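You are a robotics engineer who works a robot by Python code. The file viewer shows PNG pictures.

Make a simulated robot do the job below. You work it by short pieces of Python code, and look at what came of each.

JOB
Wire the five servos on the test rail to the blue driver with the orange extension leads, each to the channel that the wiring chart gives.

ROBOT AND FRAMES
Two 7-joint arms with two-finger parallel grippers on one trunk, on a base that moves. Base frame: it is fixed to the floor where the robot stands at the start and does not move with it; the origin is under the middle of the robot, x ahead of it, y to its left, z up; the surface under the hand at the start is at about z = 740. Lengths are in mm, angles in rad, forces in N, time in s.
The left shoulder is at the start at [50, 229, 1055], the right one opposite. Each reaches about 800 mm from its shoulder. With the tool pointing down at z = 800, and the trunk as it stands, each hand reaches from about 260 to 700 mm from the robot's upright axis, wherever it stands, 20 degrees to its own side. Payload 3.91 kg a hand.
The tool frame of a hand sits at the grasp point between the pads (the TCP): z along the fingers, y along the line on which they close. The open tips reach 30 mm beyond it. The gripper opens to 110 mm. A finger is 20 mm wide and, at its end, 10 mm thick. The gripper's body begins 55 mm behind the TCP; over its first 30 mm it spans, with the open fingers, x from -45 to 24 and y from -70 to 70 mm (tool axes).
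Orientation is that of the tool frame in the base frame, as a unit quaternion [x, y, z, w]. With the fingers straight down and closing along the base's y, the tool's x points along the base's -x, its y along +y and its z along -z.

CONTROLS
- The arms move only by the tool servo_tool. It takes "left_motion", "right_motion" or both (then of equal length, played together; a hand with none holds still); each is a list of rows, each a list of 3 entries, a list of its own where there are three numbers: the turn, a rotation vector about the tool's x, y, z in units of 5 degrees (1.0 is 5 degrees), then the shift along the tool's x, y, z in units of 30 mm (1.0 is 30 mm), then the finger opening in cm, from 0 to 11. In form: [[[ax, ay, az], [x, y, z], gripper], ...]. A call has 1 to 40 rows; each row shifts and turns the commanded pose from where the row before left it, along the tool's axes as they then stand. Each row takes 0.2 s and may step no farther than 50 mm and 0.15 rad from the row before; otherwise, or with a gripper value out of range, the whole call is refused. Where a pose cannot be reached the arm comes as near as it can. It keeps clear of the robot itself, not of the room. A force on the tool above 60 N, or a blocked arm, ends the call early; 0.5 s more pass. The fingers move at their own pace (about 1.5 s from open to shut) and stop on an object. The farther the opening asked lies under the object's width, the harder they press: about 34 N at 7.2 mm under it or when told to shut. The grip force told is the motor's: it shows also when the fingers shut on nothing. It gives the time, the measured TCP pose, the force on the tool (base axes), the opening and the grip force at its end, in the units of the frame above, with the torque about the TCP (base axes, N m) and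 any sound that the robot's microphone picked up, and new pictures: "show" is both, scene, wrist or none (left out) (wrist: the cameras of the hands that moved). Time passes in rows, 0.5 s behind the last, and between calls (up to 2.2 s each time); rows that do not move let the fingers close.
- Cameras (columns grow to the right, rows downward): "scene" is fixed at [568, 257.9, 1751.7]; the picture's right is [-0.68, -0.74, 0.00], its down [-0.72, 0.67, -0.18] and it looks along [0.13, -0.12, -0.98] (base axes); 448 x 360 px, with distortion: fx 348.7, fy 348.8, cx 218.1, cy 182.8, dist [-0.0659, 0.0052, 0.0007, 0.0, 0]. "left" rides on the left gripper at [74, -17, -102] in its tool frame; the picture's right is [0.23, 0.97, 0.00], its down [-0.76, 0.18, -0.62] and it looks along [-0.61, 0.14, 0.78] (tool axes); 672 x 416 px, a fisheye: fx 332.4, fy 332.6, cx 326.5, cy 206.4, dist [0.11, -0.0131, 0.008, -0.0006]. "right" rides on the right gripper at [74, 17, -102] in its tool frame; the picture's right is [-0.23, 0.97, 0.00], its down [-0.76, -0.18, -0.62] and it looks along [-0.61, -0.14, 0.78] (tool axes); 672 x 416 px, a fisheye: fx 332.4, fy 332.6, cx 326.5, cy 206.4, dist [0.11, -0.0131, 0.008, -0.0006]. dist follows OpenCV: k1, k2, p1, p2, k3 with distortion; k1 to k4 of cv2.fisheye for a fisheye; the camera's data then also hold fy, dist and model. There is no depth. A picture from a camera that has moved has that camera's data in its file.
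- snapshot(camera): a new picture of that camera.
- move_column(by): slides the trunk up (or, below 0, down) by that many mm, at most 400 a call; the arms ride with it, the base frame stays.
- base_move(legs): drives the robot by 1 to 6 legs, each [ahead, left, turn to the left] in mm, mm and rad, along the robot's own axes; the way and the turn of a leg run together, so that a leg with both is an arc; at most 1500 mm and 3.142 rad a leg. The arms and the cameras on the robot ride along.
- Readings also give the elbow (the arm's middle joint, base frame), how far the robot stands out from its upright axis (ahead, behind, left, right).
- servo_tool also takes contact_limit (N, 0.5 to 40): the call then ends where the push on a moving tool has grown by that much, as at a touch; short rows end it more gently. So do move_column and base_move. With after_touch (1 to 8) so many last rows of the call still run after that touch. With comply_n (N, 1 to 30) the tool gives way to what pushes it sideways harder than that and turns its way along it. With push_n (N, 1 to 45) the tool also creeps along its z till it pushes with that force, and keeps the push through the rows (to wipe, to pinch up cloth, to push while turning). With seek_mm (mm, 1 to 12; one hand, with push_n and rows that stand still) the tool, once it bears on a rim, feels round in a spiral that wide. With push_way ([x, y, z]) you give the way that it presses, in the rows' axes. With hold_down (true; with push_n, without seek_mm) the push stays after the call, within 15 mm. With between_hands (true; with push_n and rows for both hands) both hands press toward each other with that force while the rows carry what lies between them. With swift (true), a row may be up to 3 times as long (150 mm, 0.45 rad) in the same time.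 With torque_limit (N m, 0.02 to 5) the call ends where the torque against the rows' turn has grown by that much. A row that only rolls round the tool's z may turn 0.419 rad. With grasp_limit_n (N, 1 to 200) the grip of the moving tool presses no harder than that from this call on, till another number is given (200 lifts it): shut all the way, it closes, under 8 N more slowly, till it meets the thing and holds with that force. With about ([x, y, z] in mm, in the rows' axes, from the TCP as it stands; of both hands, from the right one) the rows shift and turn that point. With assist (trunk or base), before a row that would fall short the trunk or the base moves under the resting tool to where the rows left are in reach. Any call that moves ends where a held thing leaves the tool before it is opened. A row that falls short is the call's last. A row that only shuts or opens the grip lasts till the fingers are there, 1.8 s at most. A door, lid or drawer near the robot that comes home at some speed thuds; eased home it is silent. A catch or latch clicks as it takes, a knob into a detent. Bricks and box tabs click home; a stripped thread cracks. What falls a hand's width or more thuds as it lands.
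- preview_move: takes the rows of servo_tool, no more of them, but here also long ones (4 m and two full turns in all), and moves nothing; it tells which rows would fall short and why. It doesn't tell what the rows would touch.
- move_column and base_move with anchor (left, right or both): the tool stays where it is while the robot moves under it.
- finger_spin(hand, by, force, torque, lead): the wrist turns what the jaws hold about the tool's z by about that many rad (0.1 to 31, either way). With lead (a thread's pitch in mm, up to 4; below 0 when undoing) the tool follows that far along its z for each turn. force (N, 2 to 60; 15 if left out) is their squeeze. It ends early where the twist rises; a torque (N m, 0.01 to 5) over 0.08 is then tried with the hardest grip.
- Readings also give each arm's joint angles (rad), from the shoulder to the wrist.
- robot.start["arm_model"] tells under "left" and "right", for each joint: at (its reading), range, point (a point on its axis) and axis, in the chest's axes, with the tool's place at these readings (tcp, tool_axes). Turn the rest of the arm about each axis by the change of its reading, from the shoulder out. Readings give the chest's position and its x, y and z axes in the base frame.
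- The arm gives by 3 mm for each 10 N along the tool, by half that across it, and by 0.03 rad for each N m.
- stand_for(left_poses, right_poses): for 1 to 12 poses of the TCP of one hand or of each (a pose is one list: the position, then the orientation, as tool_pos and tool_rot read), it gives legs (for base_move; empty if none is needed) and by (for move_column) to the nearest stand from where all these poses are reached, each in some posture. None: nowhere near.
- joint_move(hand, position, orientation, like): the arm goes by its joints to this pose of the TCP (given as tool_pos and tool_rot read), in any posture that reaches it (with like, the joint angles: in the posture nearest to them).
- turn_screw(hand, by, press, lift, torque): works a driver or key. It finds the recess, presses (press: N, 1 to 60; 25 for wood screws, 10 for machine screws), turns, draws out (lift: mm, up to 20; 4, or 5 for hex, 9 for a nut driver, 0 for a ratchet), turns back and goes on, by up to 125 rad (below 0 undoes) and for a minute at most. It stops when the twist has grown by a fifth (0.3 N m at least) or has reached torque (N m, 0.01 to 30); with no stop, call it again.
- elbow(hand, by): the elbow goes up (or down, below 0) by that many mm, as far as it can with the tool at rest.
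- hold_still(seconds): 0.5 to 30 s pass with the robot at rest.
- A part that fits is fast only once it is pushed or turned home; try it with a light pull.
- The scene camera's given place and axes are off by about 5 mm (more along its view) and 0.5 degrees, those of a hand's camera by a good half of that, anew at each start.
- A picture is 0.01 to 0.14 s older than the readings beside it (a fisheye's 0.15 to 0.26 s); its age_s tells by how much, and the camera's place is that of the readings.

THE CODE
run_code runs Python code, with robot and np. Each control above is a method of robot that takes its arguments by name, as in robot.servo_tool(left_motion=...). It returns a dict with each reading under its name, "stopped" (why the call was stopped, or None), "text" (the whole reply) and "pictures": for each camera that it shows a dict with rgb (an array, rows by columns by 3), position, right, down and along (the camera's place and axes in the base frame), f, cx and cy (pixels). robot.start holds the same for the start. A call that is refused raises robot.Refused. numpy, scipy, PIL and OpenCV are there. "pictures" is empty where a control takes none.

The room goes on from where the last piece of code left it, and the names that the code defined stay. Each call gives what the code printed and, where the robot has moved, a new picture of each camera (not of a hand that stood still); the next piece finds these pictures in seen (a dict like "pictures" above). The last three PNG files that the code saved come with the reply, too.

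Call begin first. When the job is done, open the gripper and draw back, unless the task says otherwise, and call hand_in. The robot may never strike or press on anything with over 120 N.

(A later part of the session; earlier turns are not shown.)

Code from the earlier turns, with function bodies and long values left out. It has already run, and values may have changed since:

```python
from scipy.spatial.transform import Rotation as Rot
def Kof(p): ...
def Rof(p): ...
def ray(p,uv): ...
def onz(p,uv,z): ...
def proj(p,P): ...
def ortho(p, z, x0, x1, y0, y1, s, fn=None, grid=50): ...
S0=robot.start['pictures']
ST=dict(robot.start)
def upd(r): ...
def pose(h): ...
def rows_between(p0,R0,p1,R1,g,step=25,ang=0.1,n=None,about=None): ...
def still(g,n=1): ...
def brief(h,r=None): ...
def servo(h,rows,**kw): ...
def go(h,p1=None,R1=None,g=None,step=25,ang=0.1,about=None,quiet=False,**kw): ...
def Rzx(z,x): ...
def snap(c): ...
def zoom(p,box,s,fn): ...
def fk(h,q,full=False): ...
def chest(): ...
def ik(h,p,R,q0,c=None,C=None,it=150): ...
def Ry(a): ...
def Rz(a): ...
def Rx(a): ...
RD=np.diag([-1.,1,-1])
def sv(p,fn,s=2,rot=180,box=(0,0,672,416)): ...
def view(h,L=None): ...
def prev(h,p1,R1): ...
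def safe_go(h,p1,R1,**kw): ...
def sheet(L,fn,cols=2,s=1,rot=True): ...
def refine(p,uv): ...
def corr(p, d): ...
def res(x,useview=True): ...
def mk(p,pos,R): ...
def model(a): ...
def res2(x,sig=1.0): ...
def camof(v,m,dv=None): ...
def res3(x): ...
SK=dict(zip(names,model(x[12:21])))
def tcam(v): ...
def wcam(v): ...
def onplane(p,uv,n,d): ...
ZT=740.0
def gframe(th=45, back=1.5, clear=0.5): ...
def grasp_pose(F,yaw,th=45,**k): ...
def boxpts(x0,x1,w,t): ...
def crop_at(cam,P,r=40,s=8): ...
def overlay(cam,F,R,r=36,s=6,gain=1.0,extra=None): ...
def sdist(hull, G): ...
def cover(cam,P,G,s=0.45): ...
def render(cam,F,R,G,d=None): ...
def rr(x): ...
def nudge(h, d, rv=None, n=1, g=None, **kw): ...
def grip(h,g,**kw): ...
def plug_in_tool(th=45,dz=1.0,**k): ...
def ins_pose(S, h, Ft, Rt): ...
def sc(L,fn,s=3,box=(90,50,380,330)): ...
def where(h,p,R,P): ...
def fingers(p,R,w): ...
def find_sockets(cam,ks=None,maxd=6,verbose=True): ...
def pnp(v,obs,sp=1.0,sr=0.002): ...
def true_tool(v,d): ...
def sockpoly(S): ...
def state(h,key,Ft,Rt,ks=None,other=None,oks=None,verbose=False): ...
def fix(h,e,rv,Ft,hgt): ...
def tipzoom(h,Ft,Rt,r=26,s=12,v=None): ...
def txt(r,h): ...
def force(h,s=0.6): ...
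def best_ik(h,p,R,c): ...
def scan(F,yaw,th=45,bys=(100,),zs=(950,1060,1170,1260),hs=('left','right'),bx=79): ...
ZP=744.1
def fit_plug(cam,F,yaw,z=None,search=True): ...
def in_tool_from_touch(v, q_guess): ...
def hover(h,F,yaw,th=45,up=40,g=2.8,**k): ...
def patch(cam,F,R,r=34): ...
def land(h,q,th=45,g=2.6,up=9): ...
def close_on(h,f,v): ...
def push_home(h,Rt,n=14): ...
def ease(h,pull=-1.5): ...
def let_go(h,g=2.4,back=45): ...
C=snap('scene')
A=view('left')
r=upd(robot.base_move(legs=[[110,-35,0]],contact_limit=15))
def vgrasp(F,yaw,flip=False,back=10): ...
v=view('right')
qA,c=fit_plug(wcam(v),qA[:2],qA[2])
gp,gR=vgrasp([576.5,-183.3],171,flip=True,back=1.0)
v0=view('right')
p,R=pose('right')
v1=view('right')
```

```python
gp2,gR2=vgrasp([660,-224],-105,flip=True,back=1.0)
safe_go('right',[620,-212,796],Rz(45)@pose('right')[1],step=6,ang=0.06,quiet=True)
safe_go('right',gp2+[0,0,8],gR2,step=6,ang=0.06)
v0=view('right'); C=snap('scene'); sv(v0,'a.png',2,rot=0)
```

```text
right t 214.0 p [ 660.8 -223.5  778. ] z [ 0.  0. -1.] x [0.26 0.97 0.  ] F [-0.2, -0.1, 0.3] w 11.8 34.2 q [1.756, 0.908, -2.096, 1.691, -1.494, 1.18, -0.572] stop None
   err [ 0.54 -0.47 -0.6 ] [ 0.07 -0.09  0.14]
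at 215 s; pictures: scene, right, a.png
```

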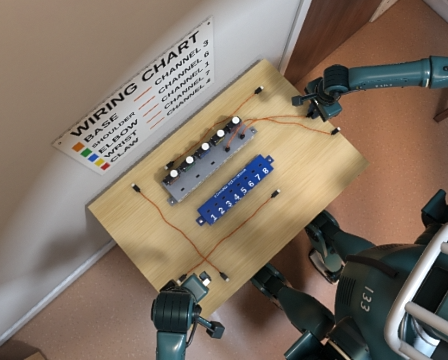

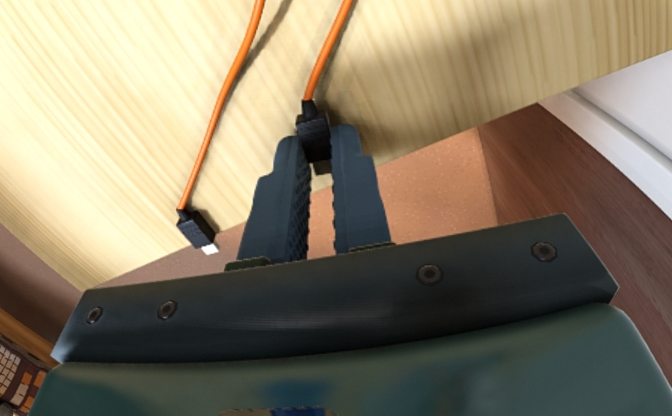

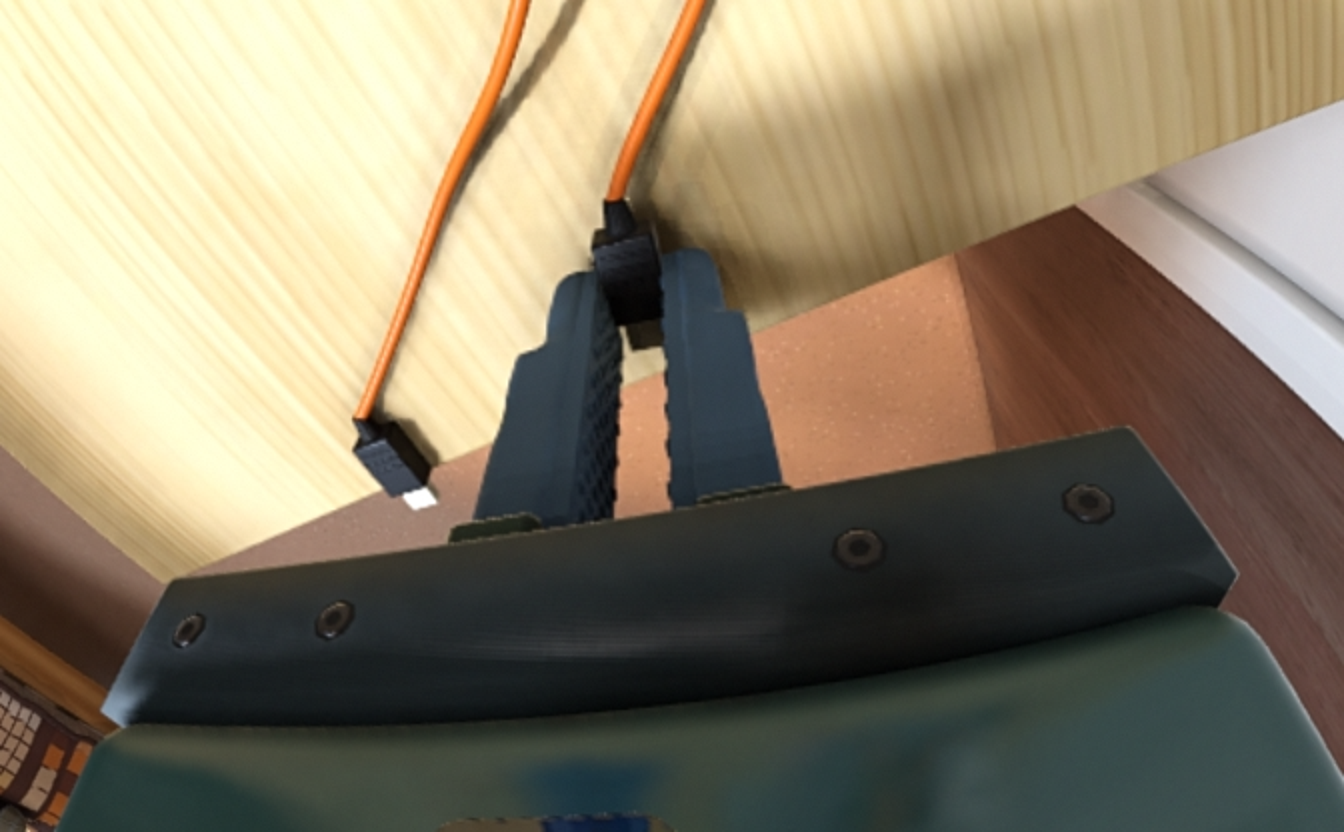

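```python
nudge('right',[0,0,-10],n=10,contact_limit=2.5); nudge('right',[0,0,0.5]); grip('right',2.6)
p,R=pose('right'); go('right',p+[0,0,50],R,step=8,quiet=True)
safe_go('right',[660,-150,900],Rz(-20)@RD,g=11,quiet=True)
B=view('right'); ortho(wcam(B),744,500,850,-280,100,3,'b.png'); sv(B,'a.png',2)
```

```text
STOPPED stopped in row 10 (right hand): the force on the tool changed by as much as was asked; the commanded pose now lies on the row's line, as far along as the tool got
at 224 s; pictures: scene, right, b.png, a.png
```

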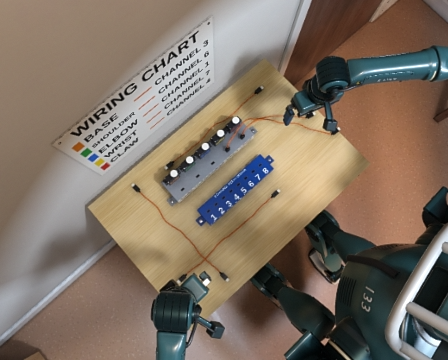

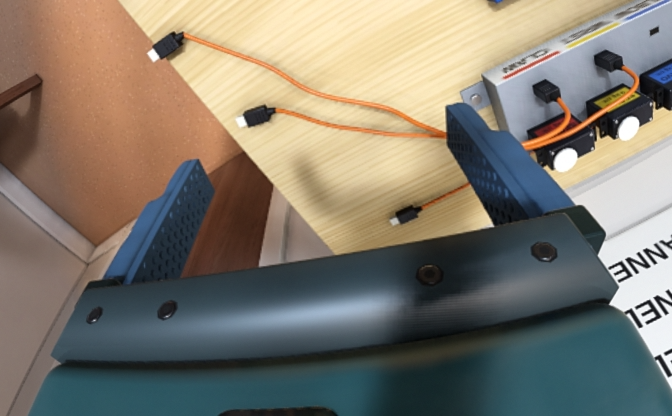

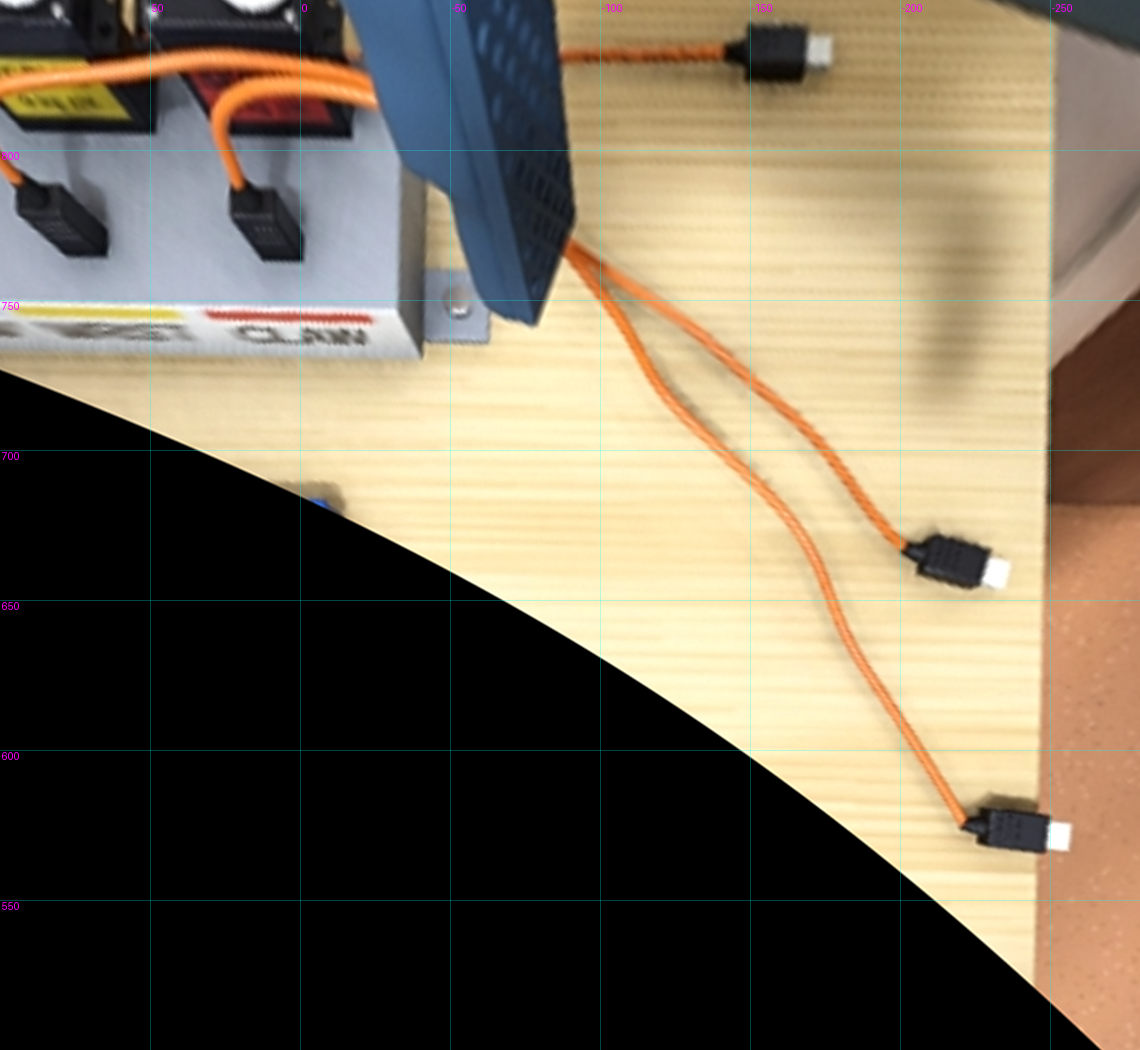

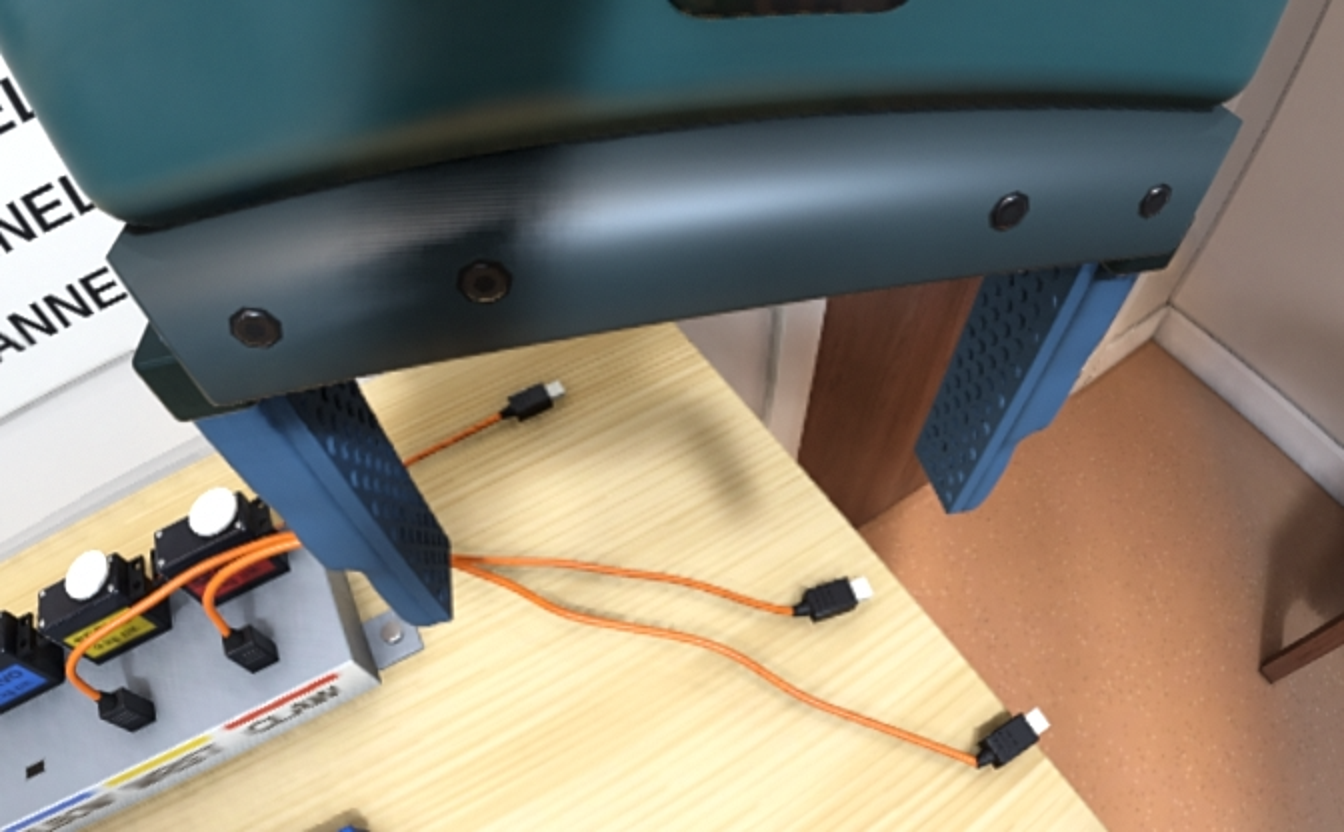

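```python
qB,c=fit_plug(wcam(B),[573,-249],-95); qA,c2=fit_plug(wcam(B),[660,-229],-103); q5,c3=fit_plug(wcam(B),[833,-169],-89); print(qB,c,qA,c2,q5,c3)
for q in(qB,qA): print(q); scan(q[:2],q[2],bx=188,bys=(65,0),hs=('left',),zs=(950,1056))
safe_go('right',[400,-400,960],Rz(-20)@RD,quiet=True)
gp,gR=grasp_pose(qB[:2],qB[2],back=2.5)
safe_go('left',[560,150,950],Rz(60)@RD,g=2.8)
print(prev('left',gp+[0,0,40],gR))
```

```text
[ 572.33 -247.43  -97.3 ] 15.158759470187757 [ 660.48 -227.2  -104.39] 16.38088240367227 [ 832.41 -168.57  -89.41] 432.3870513924342
[ 572.33 -247.43  -97.3 ]
   left 65 950 [ 1.43 -0.21 -1.56  1.23 -1.46  0.81 -0.36] 0.19
   left 65 1056 [ 1.2  -0.24 -1.62  1.1  -1.55  0.72 -0.51] 0.17
   left 0 950 [ 1.43  0.01 -1.56  1.49 -1.5   0.81 -0.31] 0.41
   left 0 1056 [ 1.23 -0.01 -1.65  1.37 -1.58  0.69 -0.44] 0.39
[ 660.48 -227.2  -104.39]
   left 65 950 [ 1.47 -0.34 -1.57  0.66 -1.01  1.03 -1.03] 0.07
   left 0 950 [ 1.48 -0.07 -1.59  1.02 -1.02  0.97 -0.95] 0.33
   left 0 1056 [ 1.28 -0.13 -1.62  0.86 -1.08  0.9  -1.12] 0.28
left t 230.0 p [560.4 149.1 949.5] z [ 0.  0. -1.] x [-0.5  -0.87 -0.  ] F [0.1, -0.1, -0.4] w 28.5 0.0 q [1.979, 0.548, -1.728, 1.99, -1.23, 1.492, -0.693] stop None
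   err [ 0.4 -0.9 -0.5] [ 0.16 -0.04  0.26]
every row is in reach
at 230 s; pictures: scene, right, left
```

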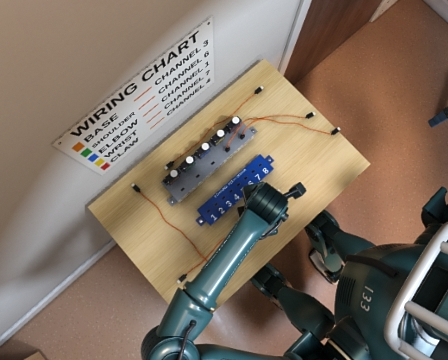

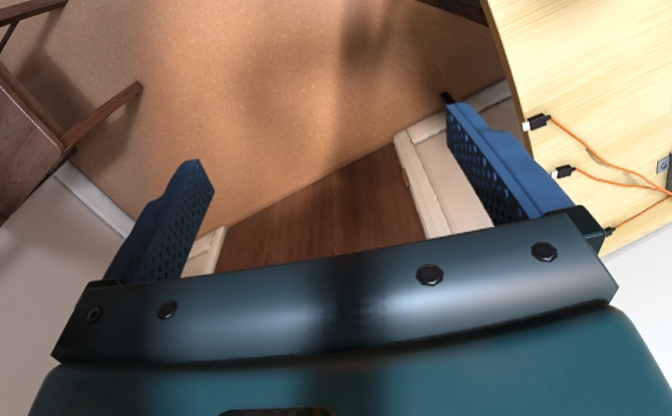

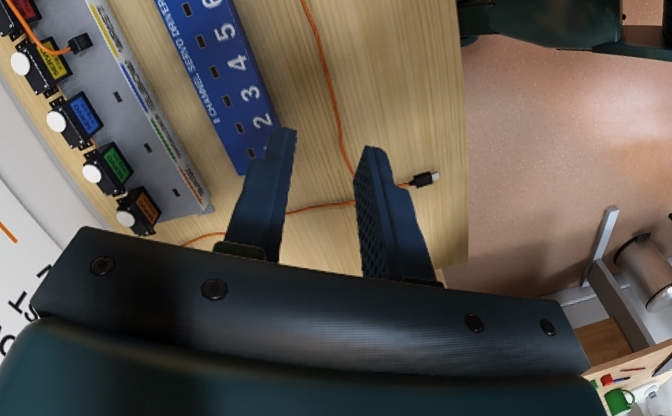

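```python
r=upd(robot.base_move(legs=[[0,0,-0.25]],contact_limit=15)); print(r['stopped'],ST['robot x, y, heading'],ST['chest position'],ST['stands out'])
gp,gR=grasp_pose(qB[:2],qB[2],back=2.5)
safe_go('left',gp+[0,30,110],gR,quiet=True)
q=hover('left',qB[:2],qB[2])
```

```text
None [186.4, 66.5, -0.26] [187.6, 64.5, 1050.9] [434.0, 295.0, 435.0, 575.0]
left t 236.3 p [ 577.  -218.2  808.5] z [-0.08 -0.7  -0.71] x [-0.09 -0.7   0.7 ] F [0.3, 0.1, 0.1] w 28.5 0.1 q [1.443, 0.099, -1.77, 1.461, -1.613, 0.567, -0.093] stop None
   err [ 0.76 -1.3  -0.28] [ 0.25 -0.21  0.27]
plug [ 573.42 -244.63  -98.49] 147.40711872415284
at 237 s; pictures: scene, right, left, a.png
```

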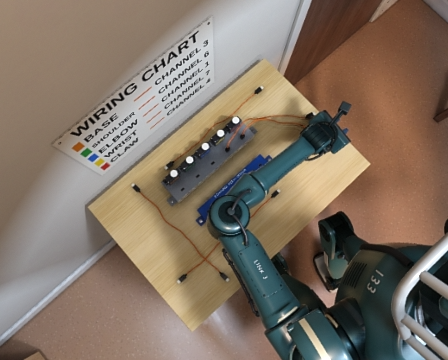

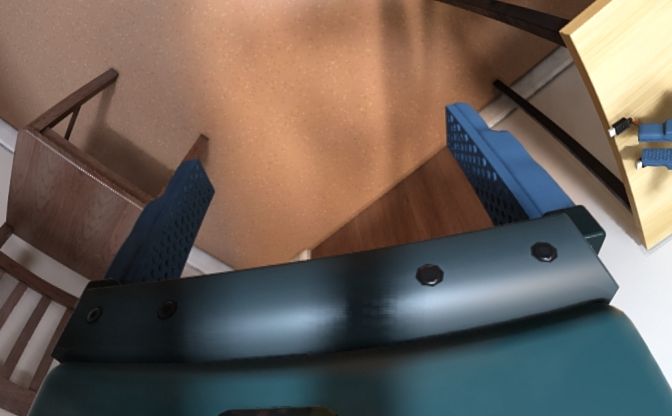

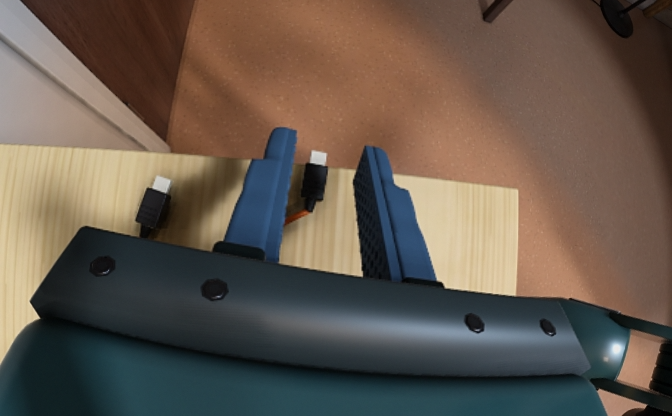

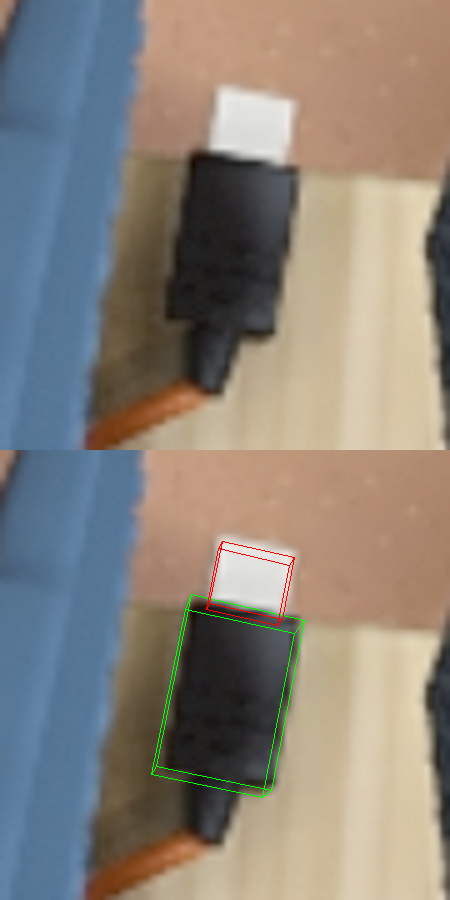

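```python
f,q,V0c=land('left',q,g=2.6)
```

```text
plug [ 573.91 -244.87  -94.08] 459.03637469312037
STOPPED stopped in row 10 (left hand): the force on the tool changed by as much as was asked; the commanded pose now lies on the row's line, as far along as the tool got
corner z 740.8765554025672 F [0.8, -0.9, 1.0]
plug [ 572.96 -245.03  -95.11] 588.2560991951495 in tool [ 4.57 -0.12 38.7 ] yaw err 0.8127830599487817
at 242 s; pictures: scene, left, a.png
```

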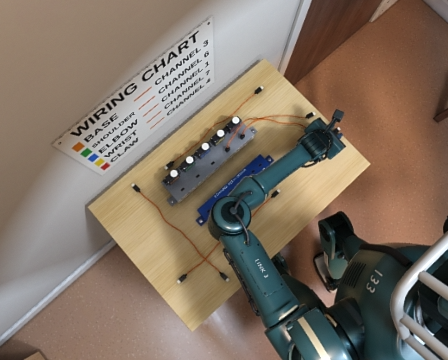

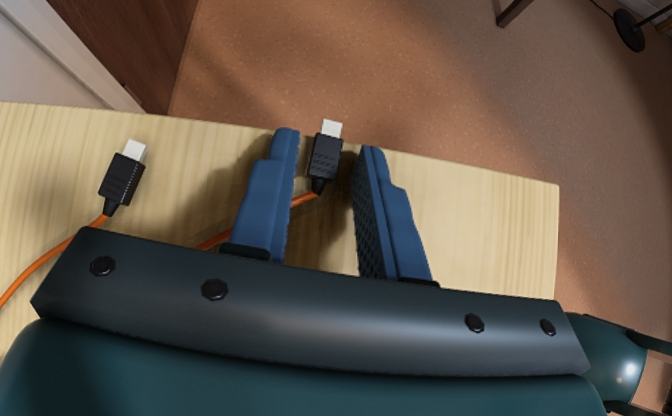

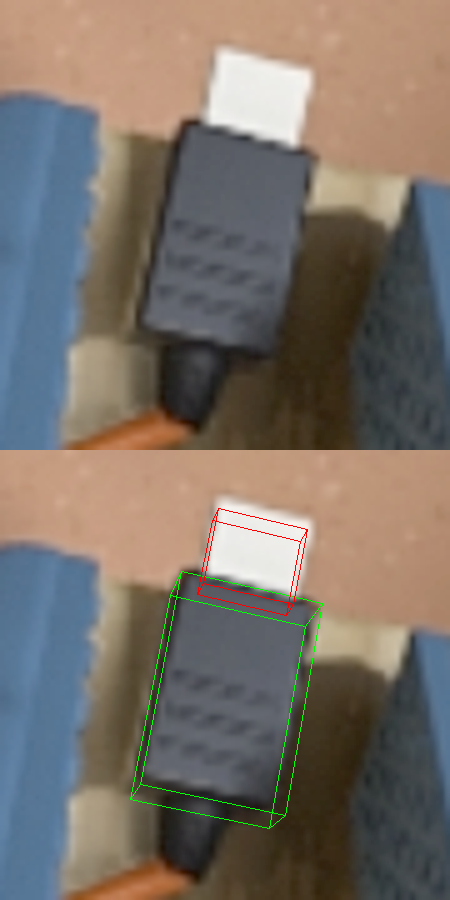

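```python
Ft,Rt=close_on('left',f,V0c); Ft=Ft+Rt@[0.5,0,0]; print(Ft)
p,R=pose('left')
go('left',p+[10,20,25],R,step=6,quiet=True)
go('left',[600,-130,860],R,step=12,quiet=True)
C0=snap('scene')
ip,iR=ins_pose(SK['d4'],25,Ft,Rt)
safe_go('left',[590,-30,890],iR,step=12,ang=0.07)
C1=snap('scene'); sc([C0,C1],'a.png',2.4)
```

```text
left t 244.2 p [ 575.3 -214.6  769.2] z [-0.06 -0.7  -0.71] x [-0.05 -0.71  0.71] F [-0.5, 1.0, 0.5] w 11.7 34.9 q [1.414, 0.091, -1.852, 1.454, -1.719, 0.478, 0.037] stop None
[ 4.71  0.   39.55]
left t 254.9 p [590.5 -28.9 890.5] z [ 0.71 -0.01 -0.7 ] x [-0.7   0.02 -0.71] F [0.1, 0.1, -0.2] w 11.7 33.5 q [2.155, -0.007, -2.114, 2.084, -1.927, 1.354, -0.778] stop None
   err [0.5 1.1 0.5] [ 0.21 -0.38 -0.08]
at 255 s; pictures: scene, left, b.png, a.png
```

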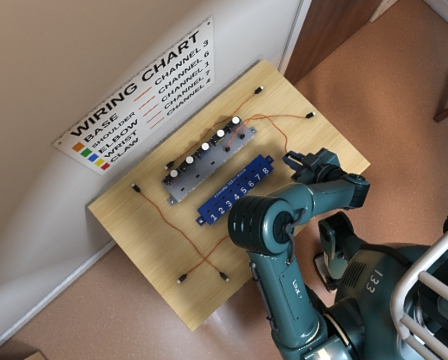

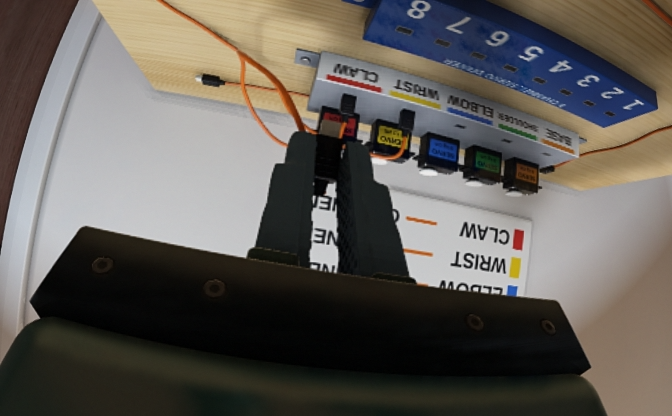

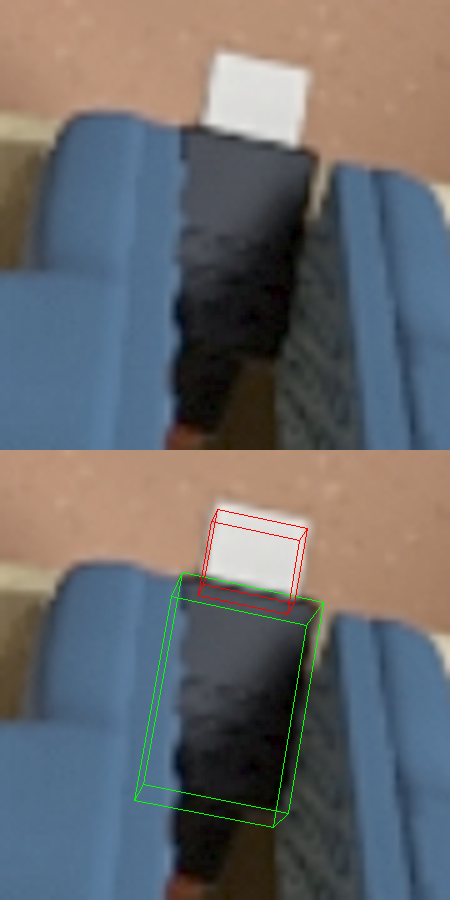

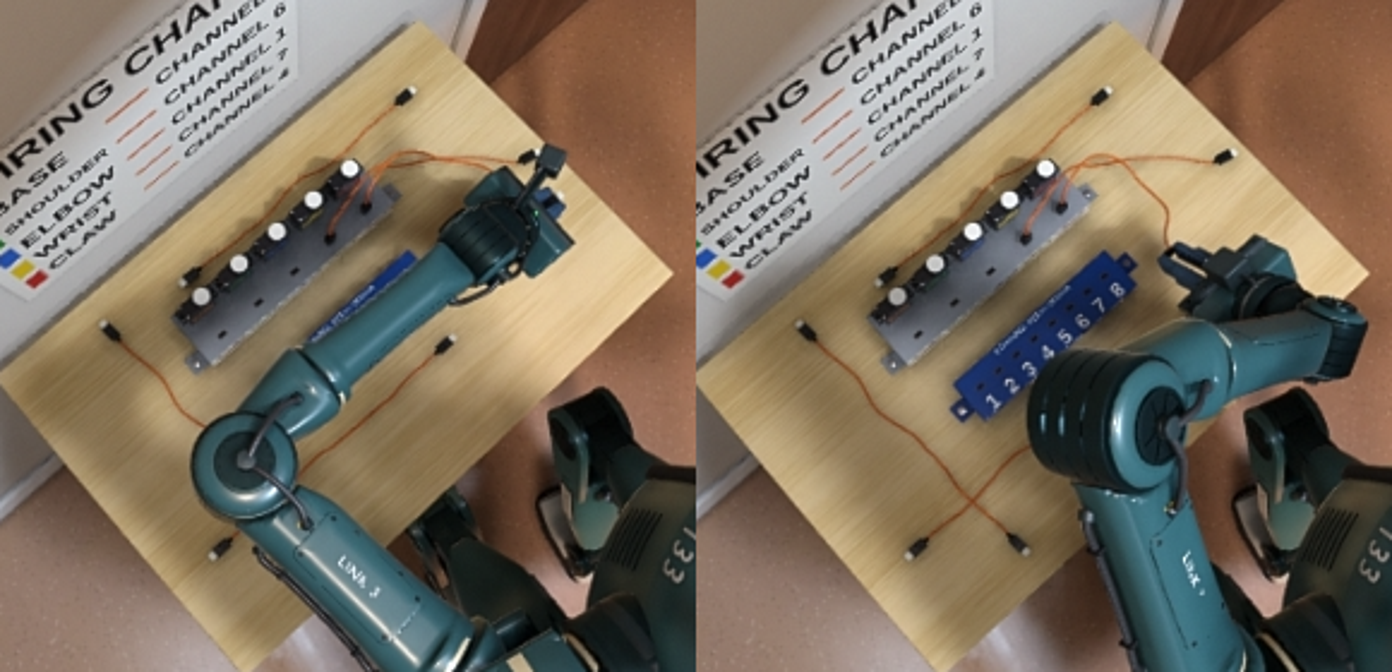

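```python
ip,iR=ins_pose(SK['d4'],14,Ft,Rt); print(ip)
safe_go('left',[665,40,880],iR,step=12,quiet=True)
safe_go('left',ip+[22,0,50],iR,step=10,quiet=True)
safe_go('left',ip+[10,0,15],iR,step=8,quiet=True)
safe_go('left',ip,iR,step=4)
e,rv=state('left','d4',Ft,Rt,verbose=True)
```

```text
[631.52 126.44 803.22]
left t 262.3 p [631.6 127.6 803.9] z [ 0.71 -0.02 -0.7 ] x [-0.7   0.02 -0.71] F [0.2, 0.0, 0.6] w 11.7 33.8 q [1.819, 0.599, -2.314, 2.347, -2.581, 1.431, -0.892] stop None
   err [0.08 1.16 0.68] [-0.17 -0.01 -0.36]
d1 [491.15 149.23] [0.83 1.14] 0.95 True
d2 [443.75 135.76] [0.45 1.09] 0.77 True
d3 [390.45 121.83] [-0.84  0.83] 0.78 True
d4 [332.42 108.06] [1.01 1.48] 0.81 True
d5 [271.73  95.18] [1.4  1.36] 0.88 True
d6 [211.11  83.88] [0.87 1.19] 0.96 True
d7 [153.24  74.6 ] [1.85 1.31] 0.88 True
d8 [100.11  67.38] [0.78 1.07] 0.91 True
r1 [432.31 197.82] [0.17 0.77] 1.52 True
r2 [363.46 183.36] [-2.42 -3.27] 2.17 False
r3 [287.96 168.21] [-10.89  -0.63] 1.35 False
r4 [210.7  153.47] [2.05 9.96] 22.25 False
r5 [137.29 140.22] [ 2.51 10.19] 25.22 False
pnp [-0.33 -0.6  -0.37] [0.02 0.05 0.04] rms 0.46517930192448365
['d1', 'd2', 'd3', 'd4', 'd5', 'd6', 'd7', 'd8', 'r1'] tip-socket [-0.27  0.22  6.9 ] turn needed [ 0.15 -0.03  0.32]
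at 263 s; pictures: scene, left, a.png
```

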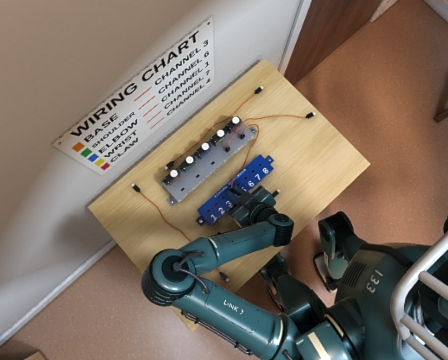

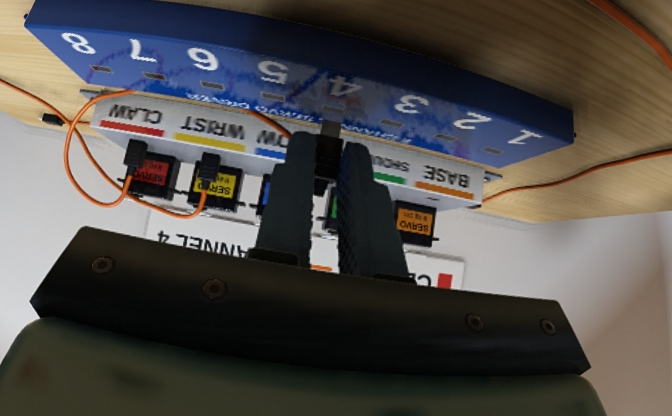

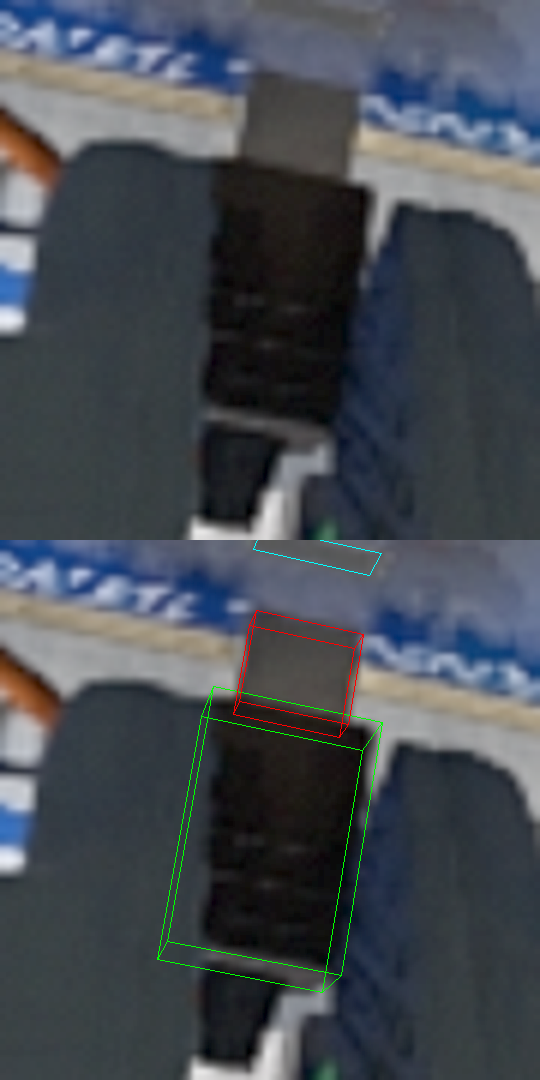

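```python
def try_in(h,key,ks,e,rv,Ft,Rt,off=(0,0)):
    fix(h,e-[off[0],off[1],0],rv,Ft,2.0)
    e,rv=state(h,key,Ft,Rt,ks=ks); z0=tipzoom(h,Ft,Rt); d=np.array(off)-e[:2]
    if np.hypot(*d)>0.5: nudge(h,[d[0],d[1],0])
    z1=tipzoom(h,Ft,Rt)
    p0,_=pose(h); r=nudge(h,[0,0,-9],n=14,contact_limit=5); print(pose(h)[0]-p0)
    z2=tipzoom(h,Ft,Rt); e,rv=state(h,key,Ft,Rt,ks=[k for k in ks if k!=key]); sheet([z0,z1,z2],'a.png',cols=3,s=0.7)
    return e,rv
DK=['d%d'%i for i in range(1,9)]
e,rv=try_in('left','d4',DK,e,rv,Ft,Rt)
```

```text
pnp [-0.29 -1.25 -0.19] [ 0.03  0.   -0.  ] rms 0.42498104704054207
['d1', 'd2', 'd3', 'd5', 'd6', 'd7', 'd8'] tip-socket [ 0.08 -0.14  2.11] turn needed [-0.15  0.27 -0.13]
STOPPED stopped in row 11 (left hand): the force on the tool changed by as much as was asked; the commanded pose now lies on the row's line, as far along as the tool got
[-0.1 -1.7 -4.6]
pnp [-0.48 -0.39 -0.02] [-0.05  0.    0.24] rms 0.6015654340260822
['d1', 'd2', 'd3', 'd5', 'd6', 'd8'] tip-socket [ 0.16 -0.85 -1.94] turn needed [-0.22  0.23 -0.31]
at 269 s; pictures: scene, left, a.png
```

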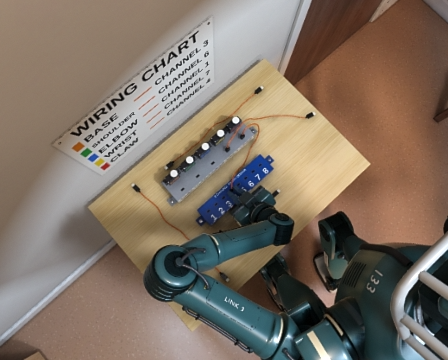

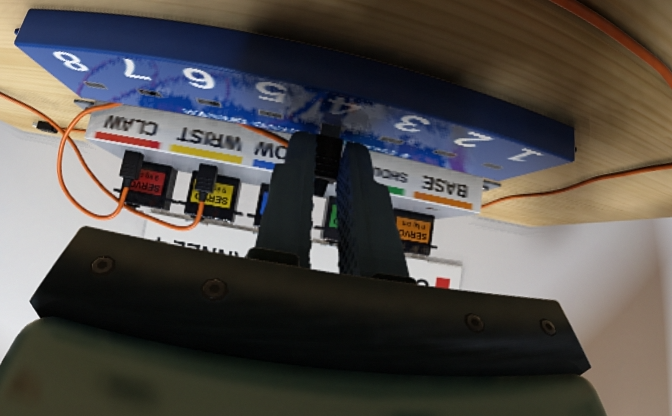

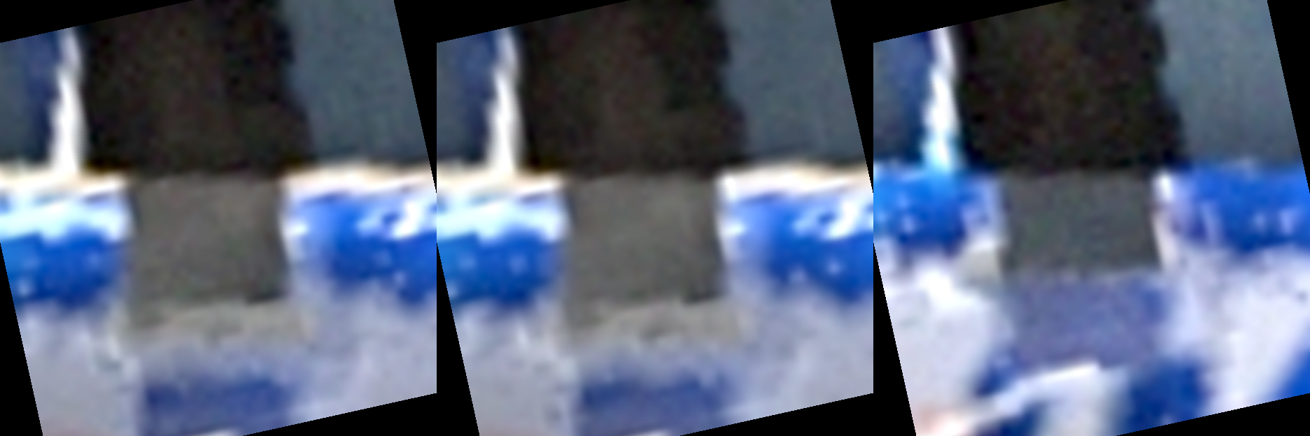

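```python
def finish(h,Ft,Rt,g=2.2,n=14):
    ok=push_home(h,Rt,n); z0=tipzoom(h,Ft,Rt)
    if ok:
        ease(h); z1=tipzoom(h,Ft,Rt); sheet([z0,z1],'b.png',s=0.6)
        let_go(h,g); B=view(h); sv(B,'a.png',2)
    else: sheet([z0],'b.png',cols=1)
    return ok
finish('left',Ft,Rt)
```

```text
heard: snap
sank [-1.6 -0.4 -7.6] F [-0.2, 4.6, 13.8]
pull [ 1.9  2.3 -5.4] rose [3.2 1.5 1.7]
[ 0.6 -0.2 -0.6]
at 280 s; pictures: scene, left, b.png, a.png
```

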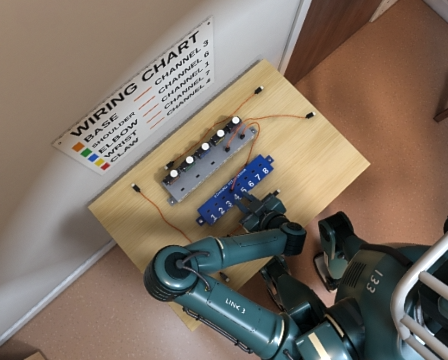

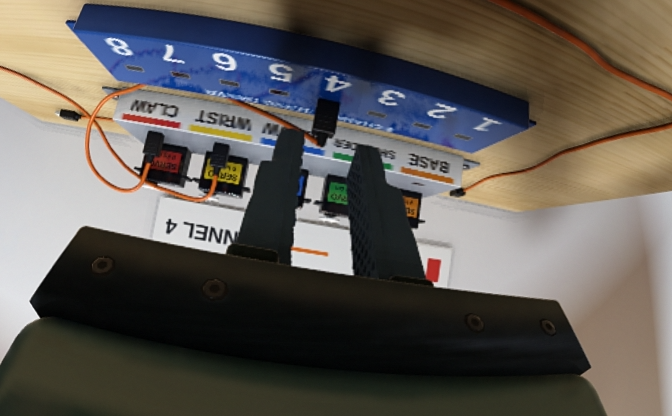

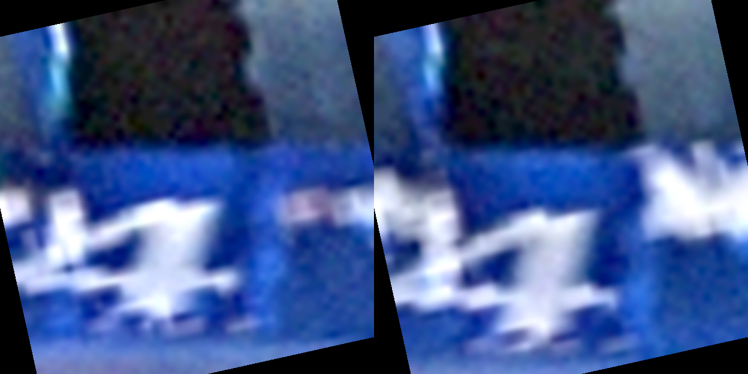

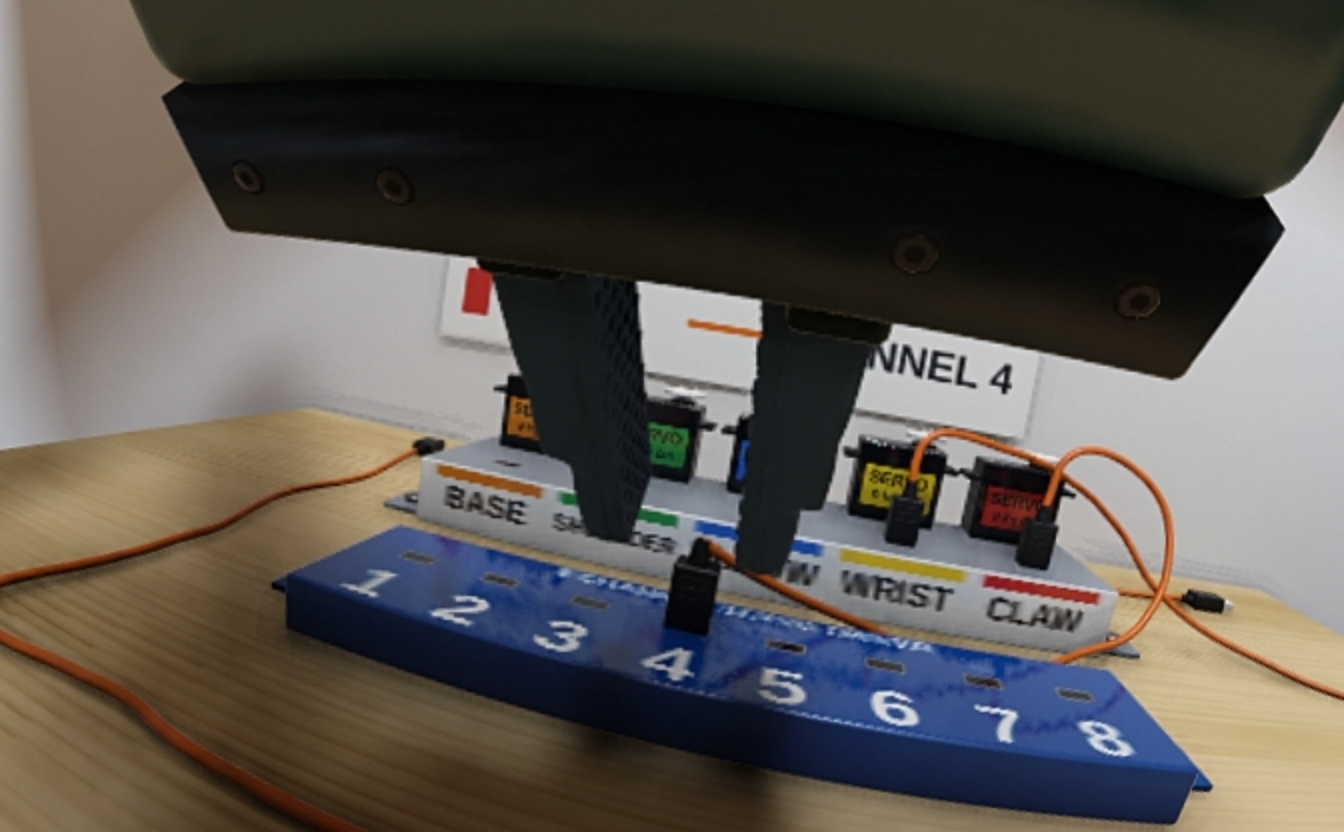

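```python
def ease(h,pull=-1.2):
    p0,_=pose(h)
    for i in range(14):
        F=force(h)
        if F[2]<pull: break
        nudge(h,[0,0,float(np.clip((F[2]-pull)/3.0,0.7,3))])
    print('pull',F,'rose',pose(h)[0]-p0)
    return F
p,R=pose('left'); go('left',p+[-10,0,80],R,step=15,quiet=True)
gp,gR=grasp_pose(qA[:2],qA[2],back=2.5)
safe_go('left',[620,-80,930],Rz(60)@RD,g=2.8,quiet=True)
safe_go('left',gp+[0,10,110],gR,quiet=True)
q=hover('left',qA[:2],qA[2])
```

```text
left t 287.2 p [ 667.8 -197.5  805.9] z [-0.18 -0.69 -0.71] x [-0.17 -0.68  0.71] F [0.0, 0.2, 0.3] w 27.6 0.0 q [1.26, 0.099, -1.426, 1.093, -1.37, 0.904, -0.784] stop None
   err [-0.33 -0.12 -2.88] [-0.06  0.23  0.06]
plug [ 661.49 -225.27 -108.22] 215.12343284806394
at 288 s; pictures: scene, left, a.png
```

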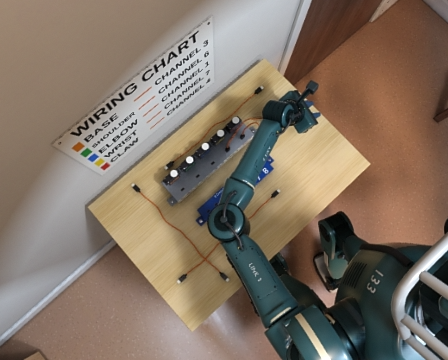

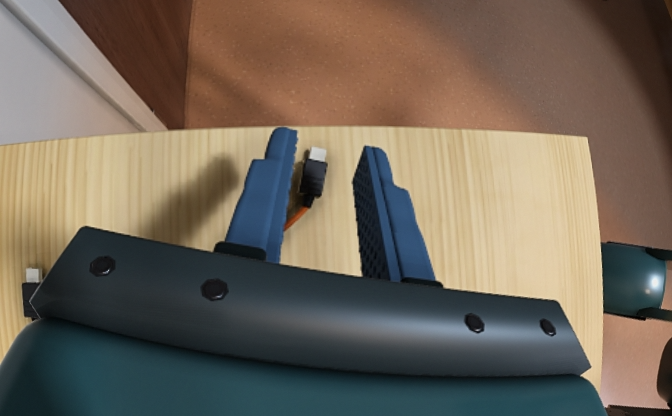

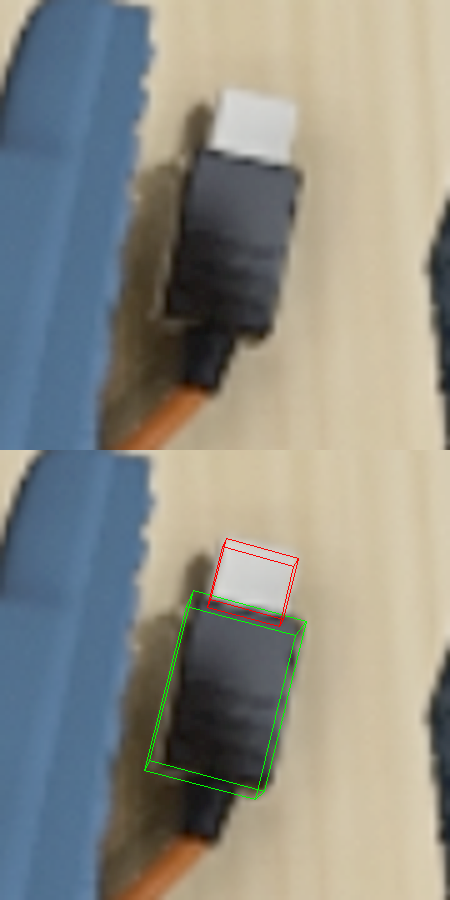

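```python
q[2]=-105
f,q,V0c=land('left',q,g=2.6)
Ft,Rt=close_on('left',f,V0c); Ft=Ft+Rt@[0.3,0,0]; print(Ft)
```

```text
plug [ 659.37 -224.67 -104.05] 380.1887057855498
STOPPED stopped in row 11 (left hand): the force on the tool changed by as much as was asked; the commanded pose now lies on the row's line, as far along as the tool got
corner z 739.2942487072012 F [0.3, -1.1, -0.3]
plug [ 660.6  -224.21 -103.32] 658.53010729108 in tool [ 6.14 -0.98 40.3 ] yaw err -1.0274230048410675
left t 295.5 p [ 666.6 -193.5  769.9] z [-0.17 -0.69 -0.7 ] x [-0.17 -0.68  0.71] F [-0.3, 0.4, 2.8] w 11.8 34.2 q [1.192, 0.096, -1.436, 1.054, -1.382, 0.855, -0.85] stop None
[ 6.14  0.   41.01]
at 296 s; pictures: scene, left, a.png, b.png
```

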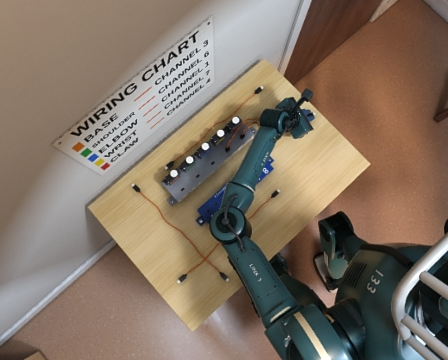

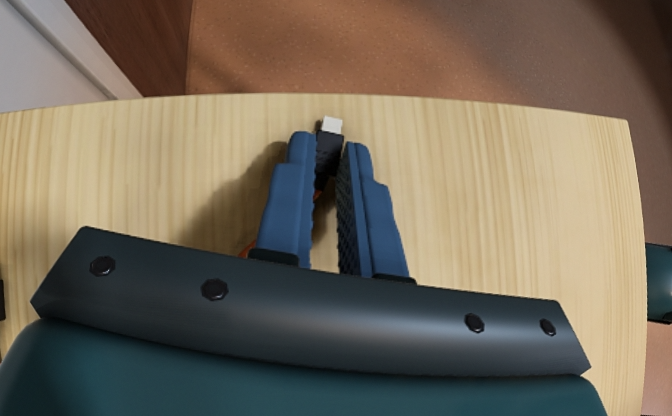

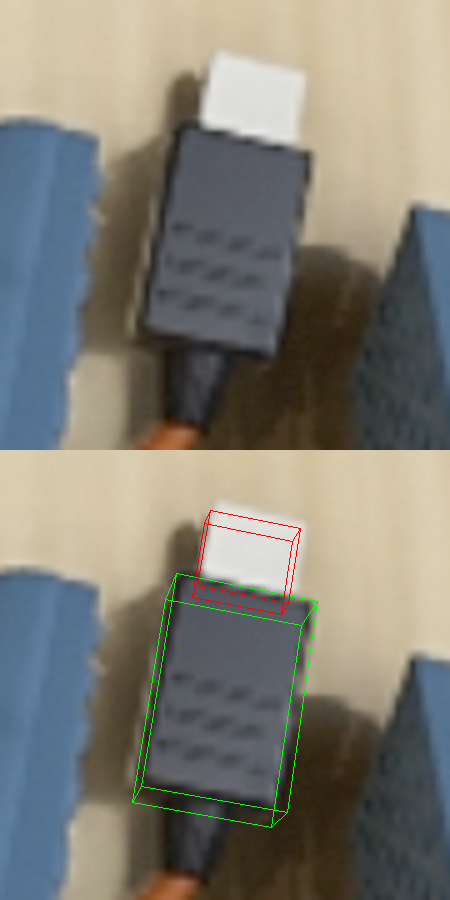

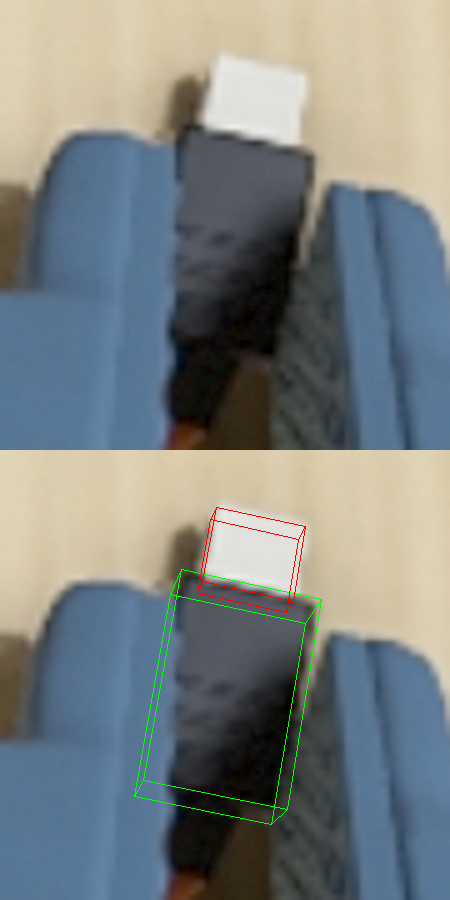

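```python
def regrip(h,q,d):
    grip(h,2.2); nudge(h,Rz(q[2])@[d,0,0]+[0,0,2],n=2); nudge(h,[0,0,-6],n=8,contact_limit=2.5)
    v=view(h); f,q,c=in_tool_from_touch(v,q); print(f,q); return f,q,v
f,q,V0c=regrip('left',q,2.0)
Ft,Rt=close_on('left',f,V0c); Ft=Ft+Rt@[0.3,0,0]; print(Ft)
p,R=pose('left')
go('left',p+[0,20,25],R,step=6,quiet=True)
go('left',[650,-150,850],R,step=12,quiet=True)
ip,iR=ins_pose(SK['d7'],14,Ft,Rt)
safe_go('left',[610,-70,890],iR,step=12,ang=0.07)
C1=snap('scene'); sc([C1],'a.png',3.5)
```

```text
STOPPED stopped in row 6 (left hand): the force on the tool changed by as much as was asked; the commanded pose now lies on the row's line, as far along as the tool got
[ 4.34 -0.04 38.66] [ 659.76 -224.07 -101.2 ]
left t 301.6 p [ 666.8 -194.7  767.9] z [-0.17 -0.69 -0.7 ] x [-0.17 -0.68  0.71] F [-0.4, -0.8, 0.0] w 12.0 33.7 q [1.19, 0.087, -1.436, 1.045, -1.384, 0.853, -0.85] stop None
[ 4.33  0.   39.37]
left t 311.8 p [608.5 -71.3 889.3] z [ 0.7  -0.01 -0.71] x [-0.71  0.02 -0.7 ] F [-0.3, -0.1, -0.5] w 12.0 34.2 q [1.906, 0.014, -1.943, 1.892, -2.035, 1.536, -0.974] stop None
   err [-1.5 -1.3 -0.7] [ 0.46  0.02 -0.1 ]
at 312 s; pictures: scene, left, b.png, a.png
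```

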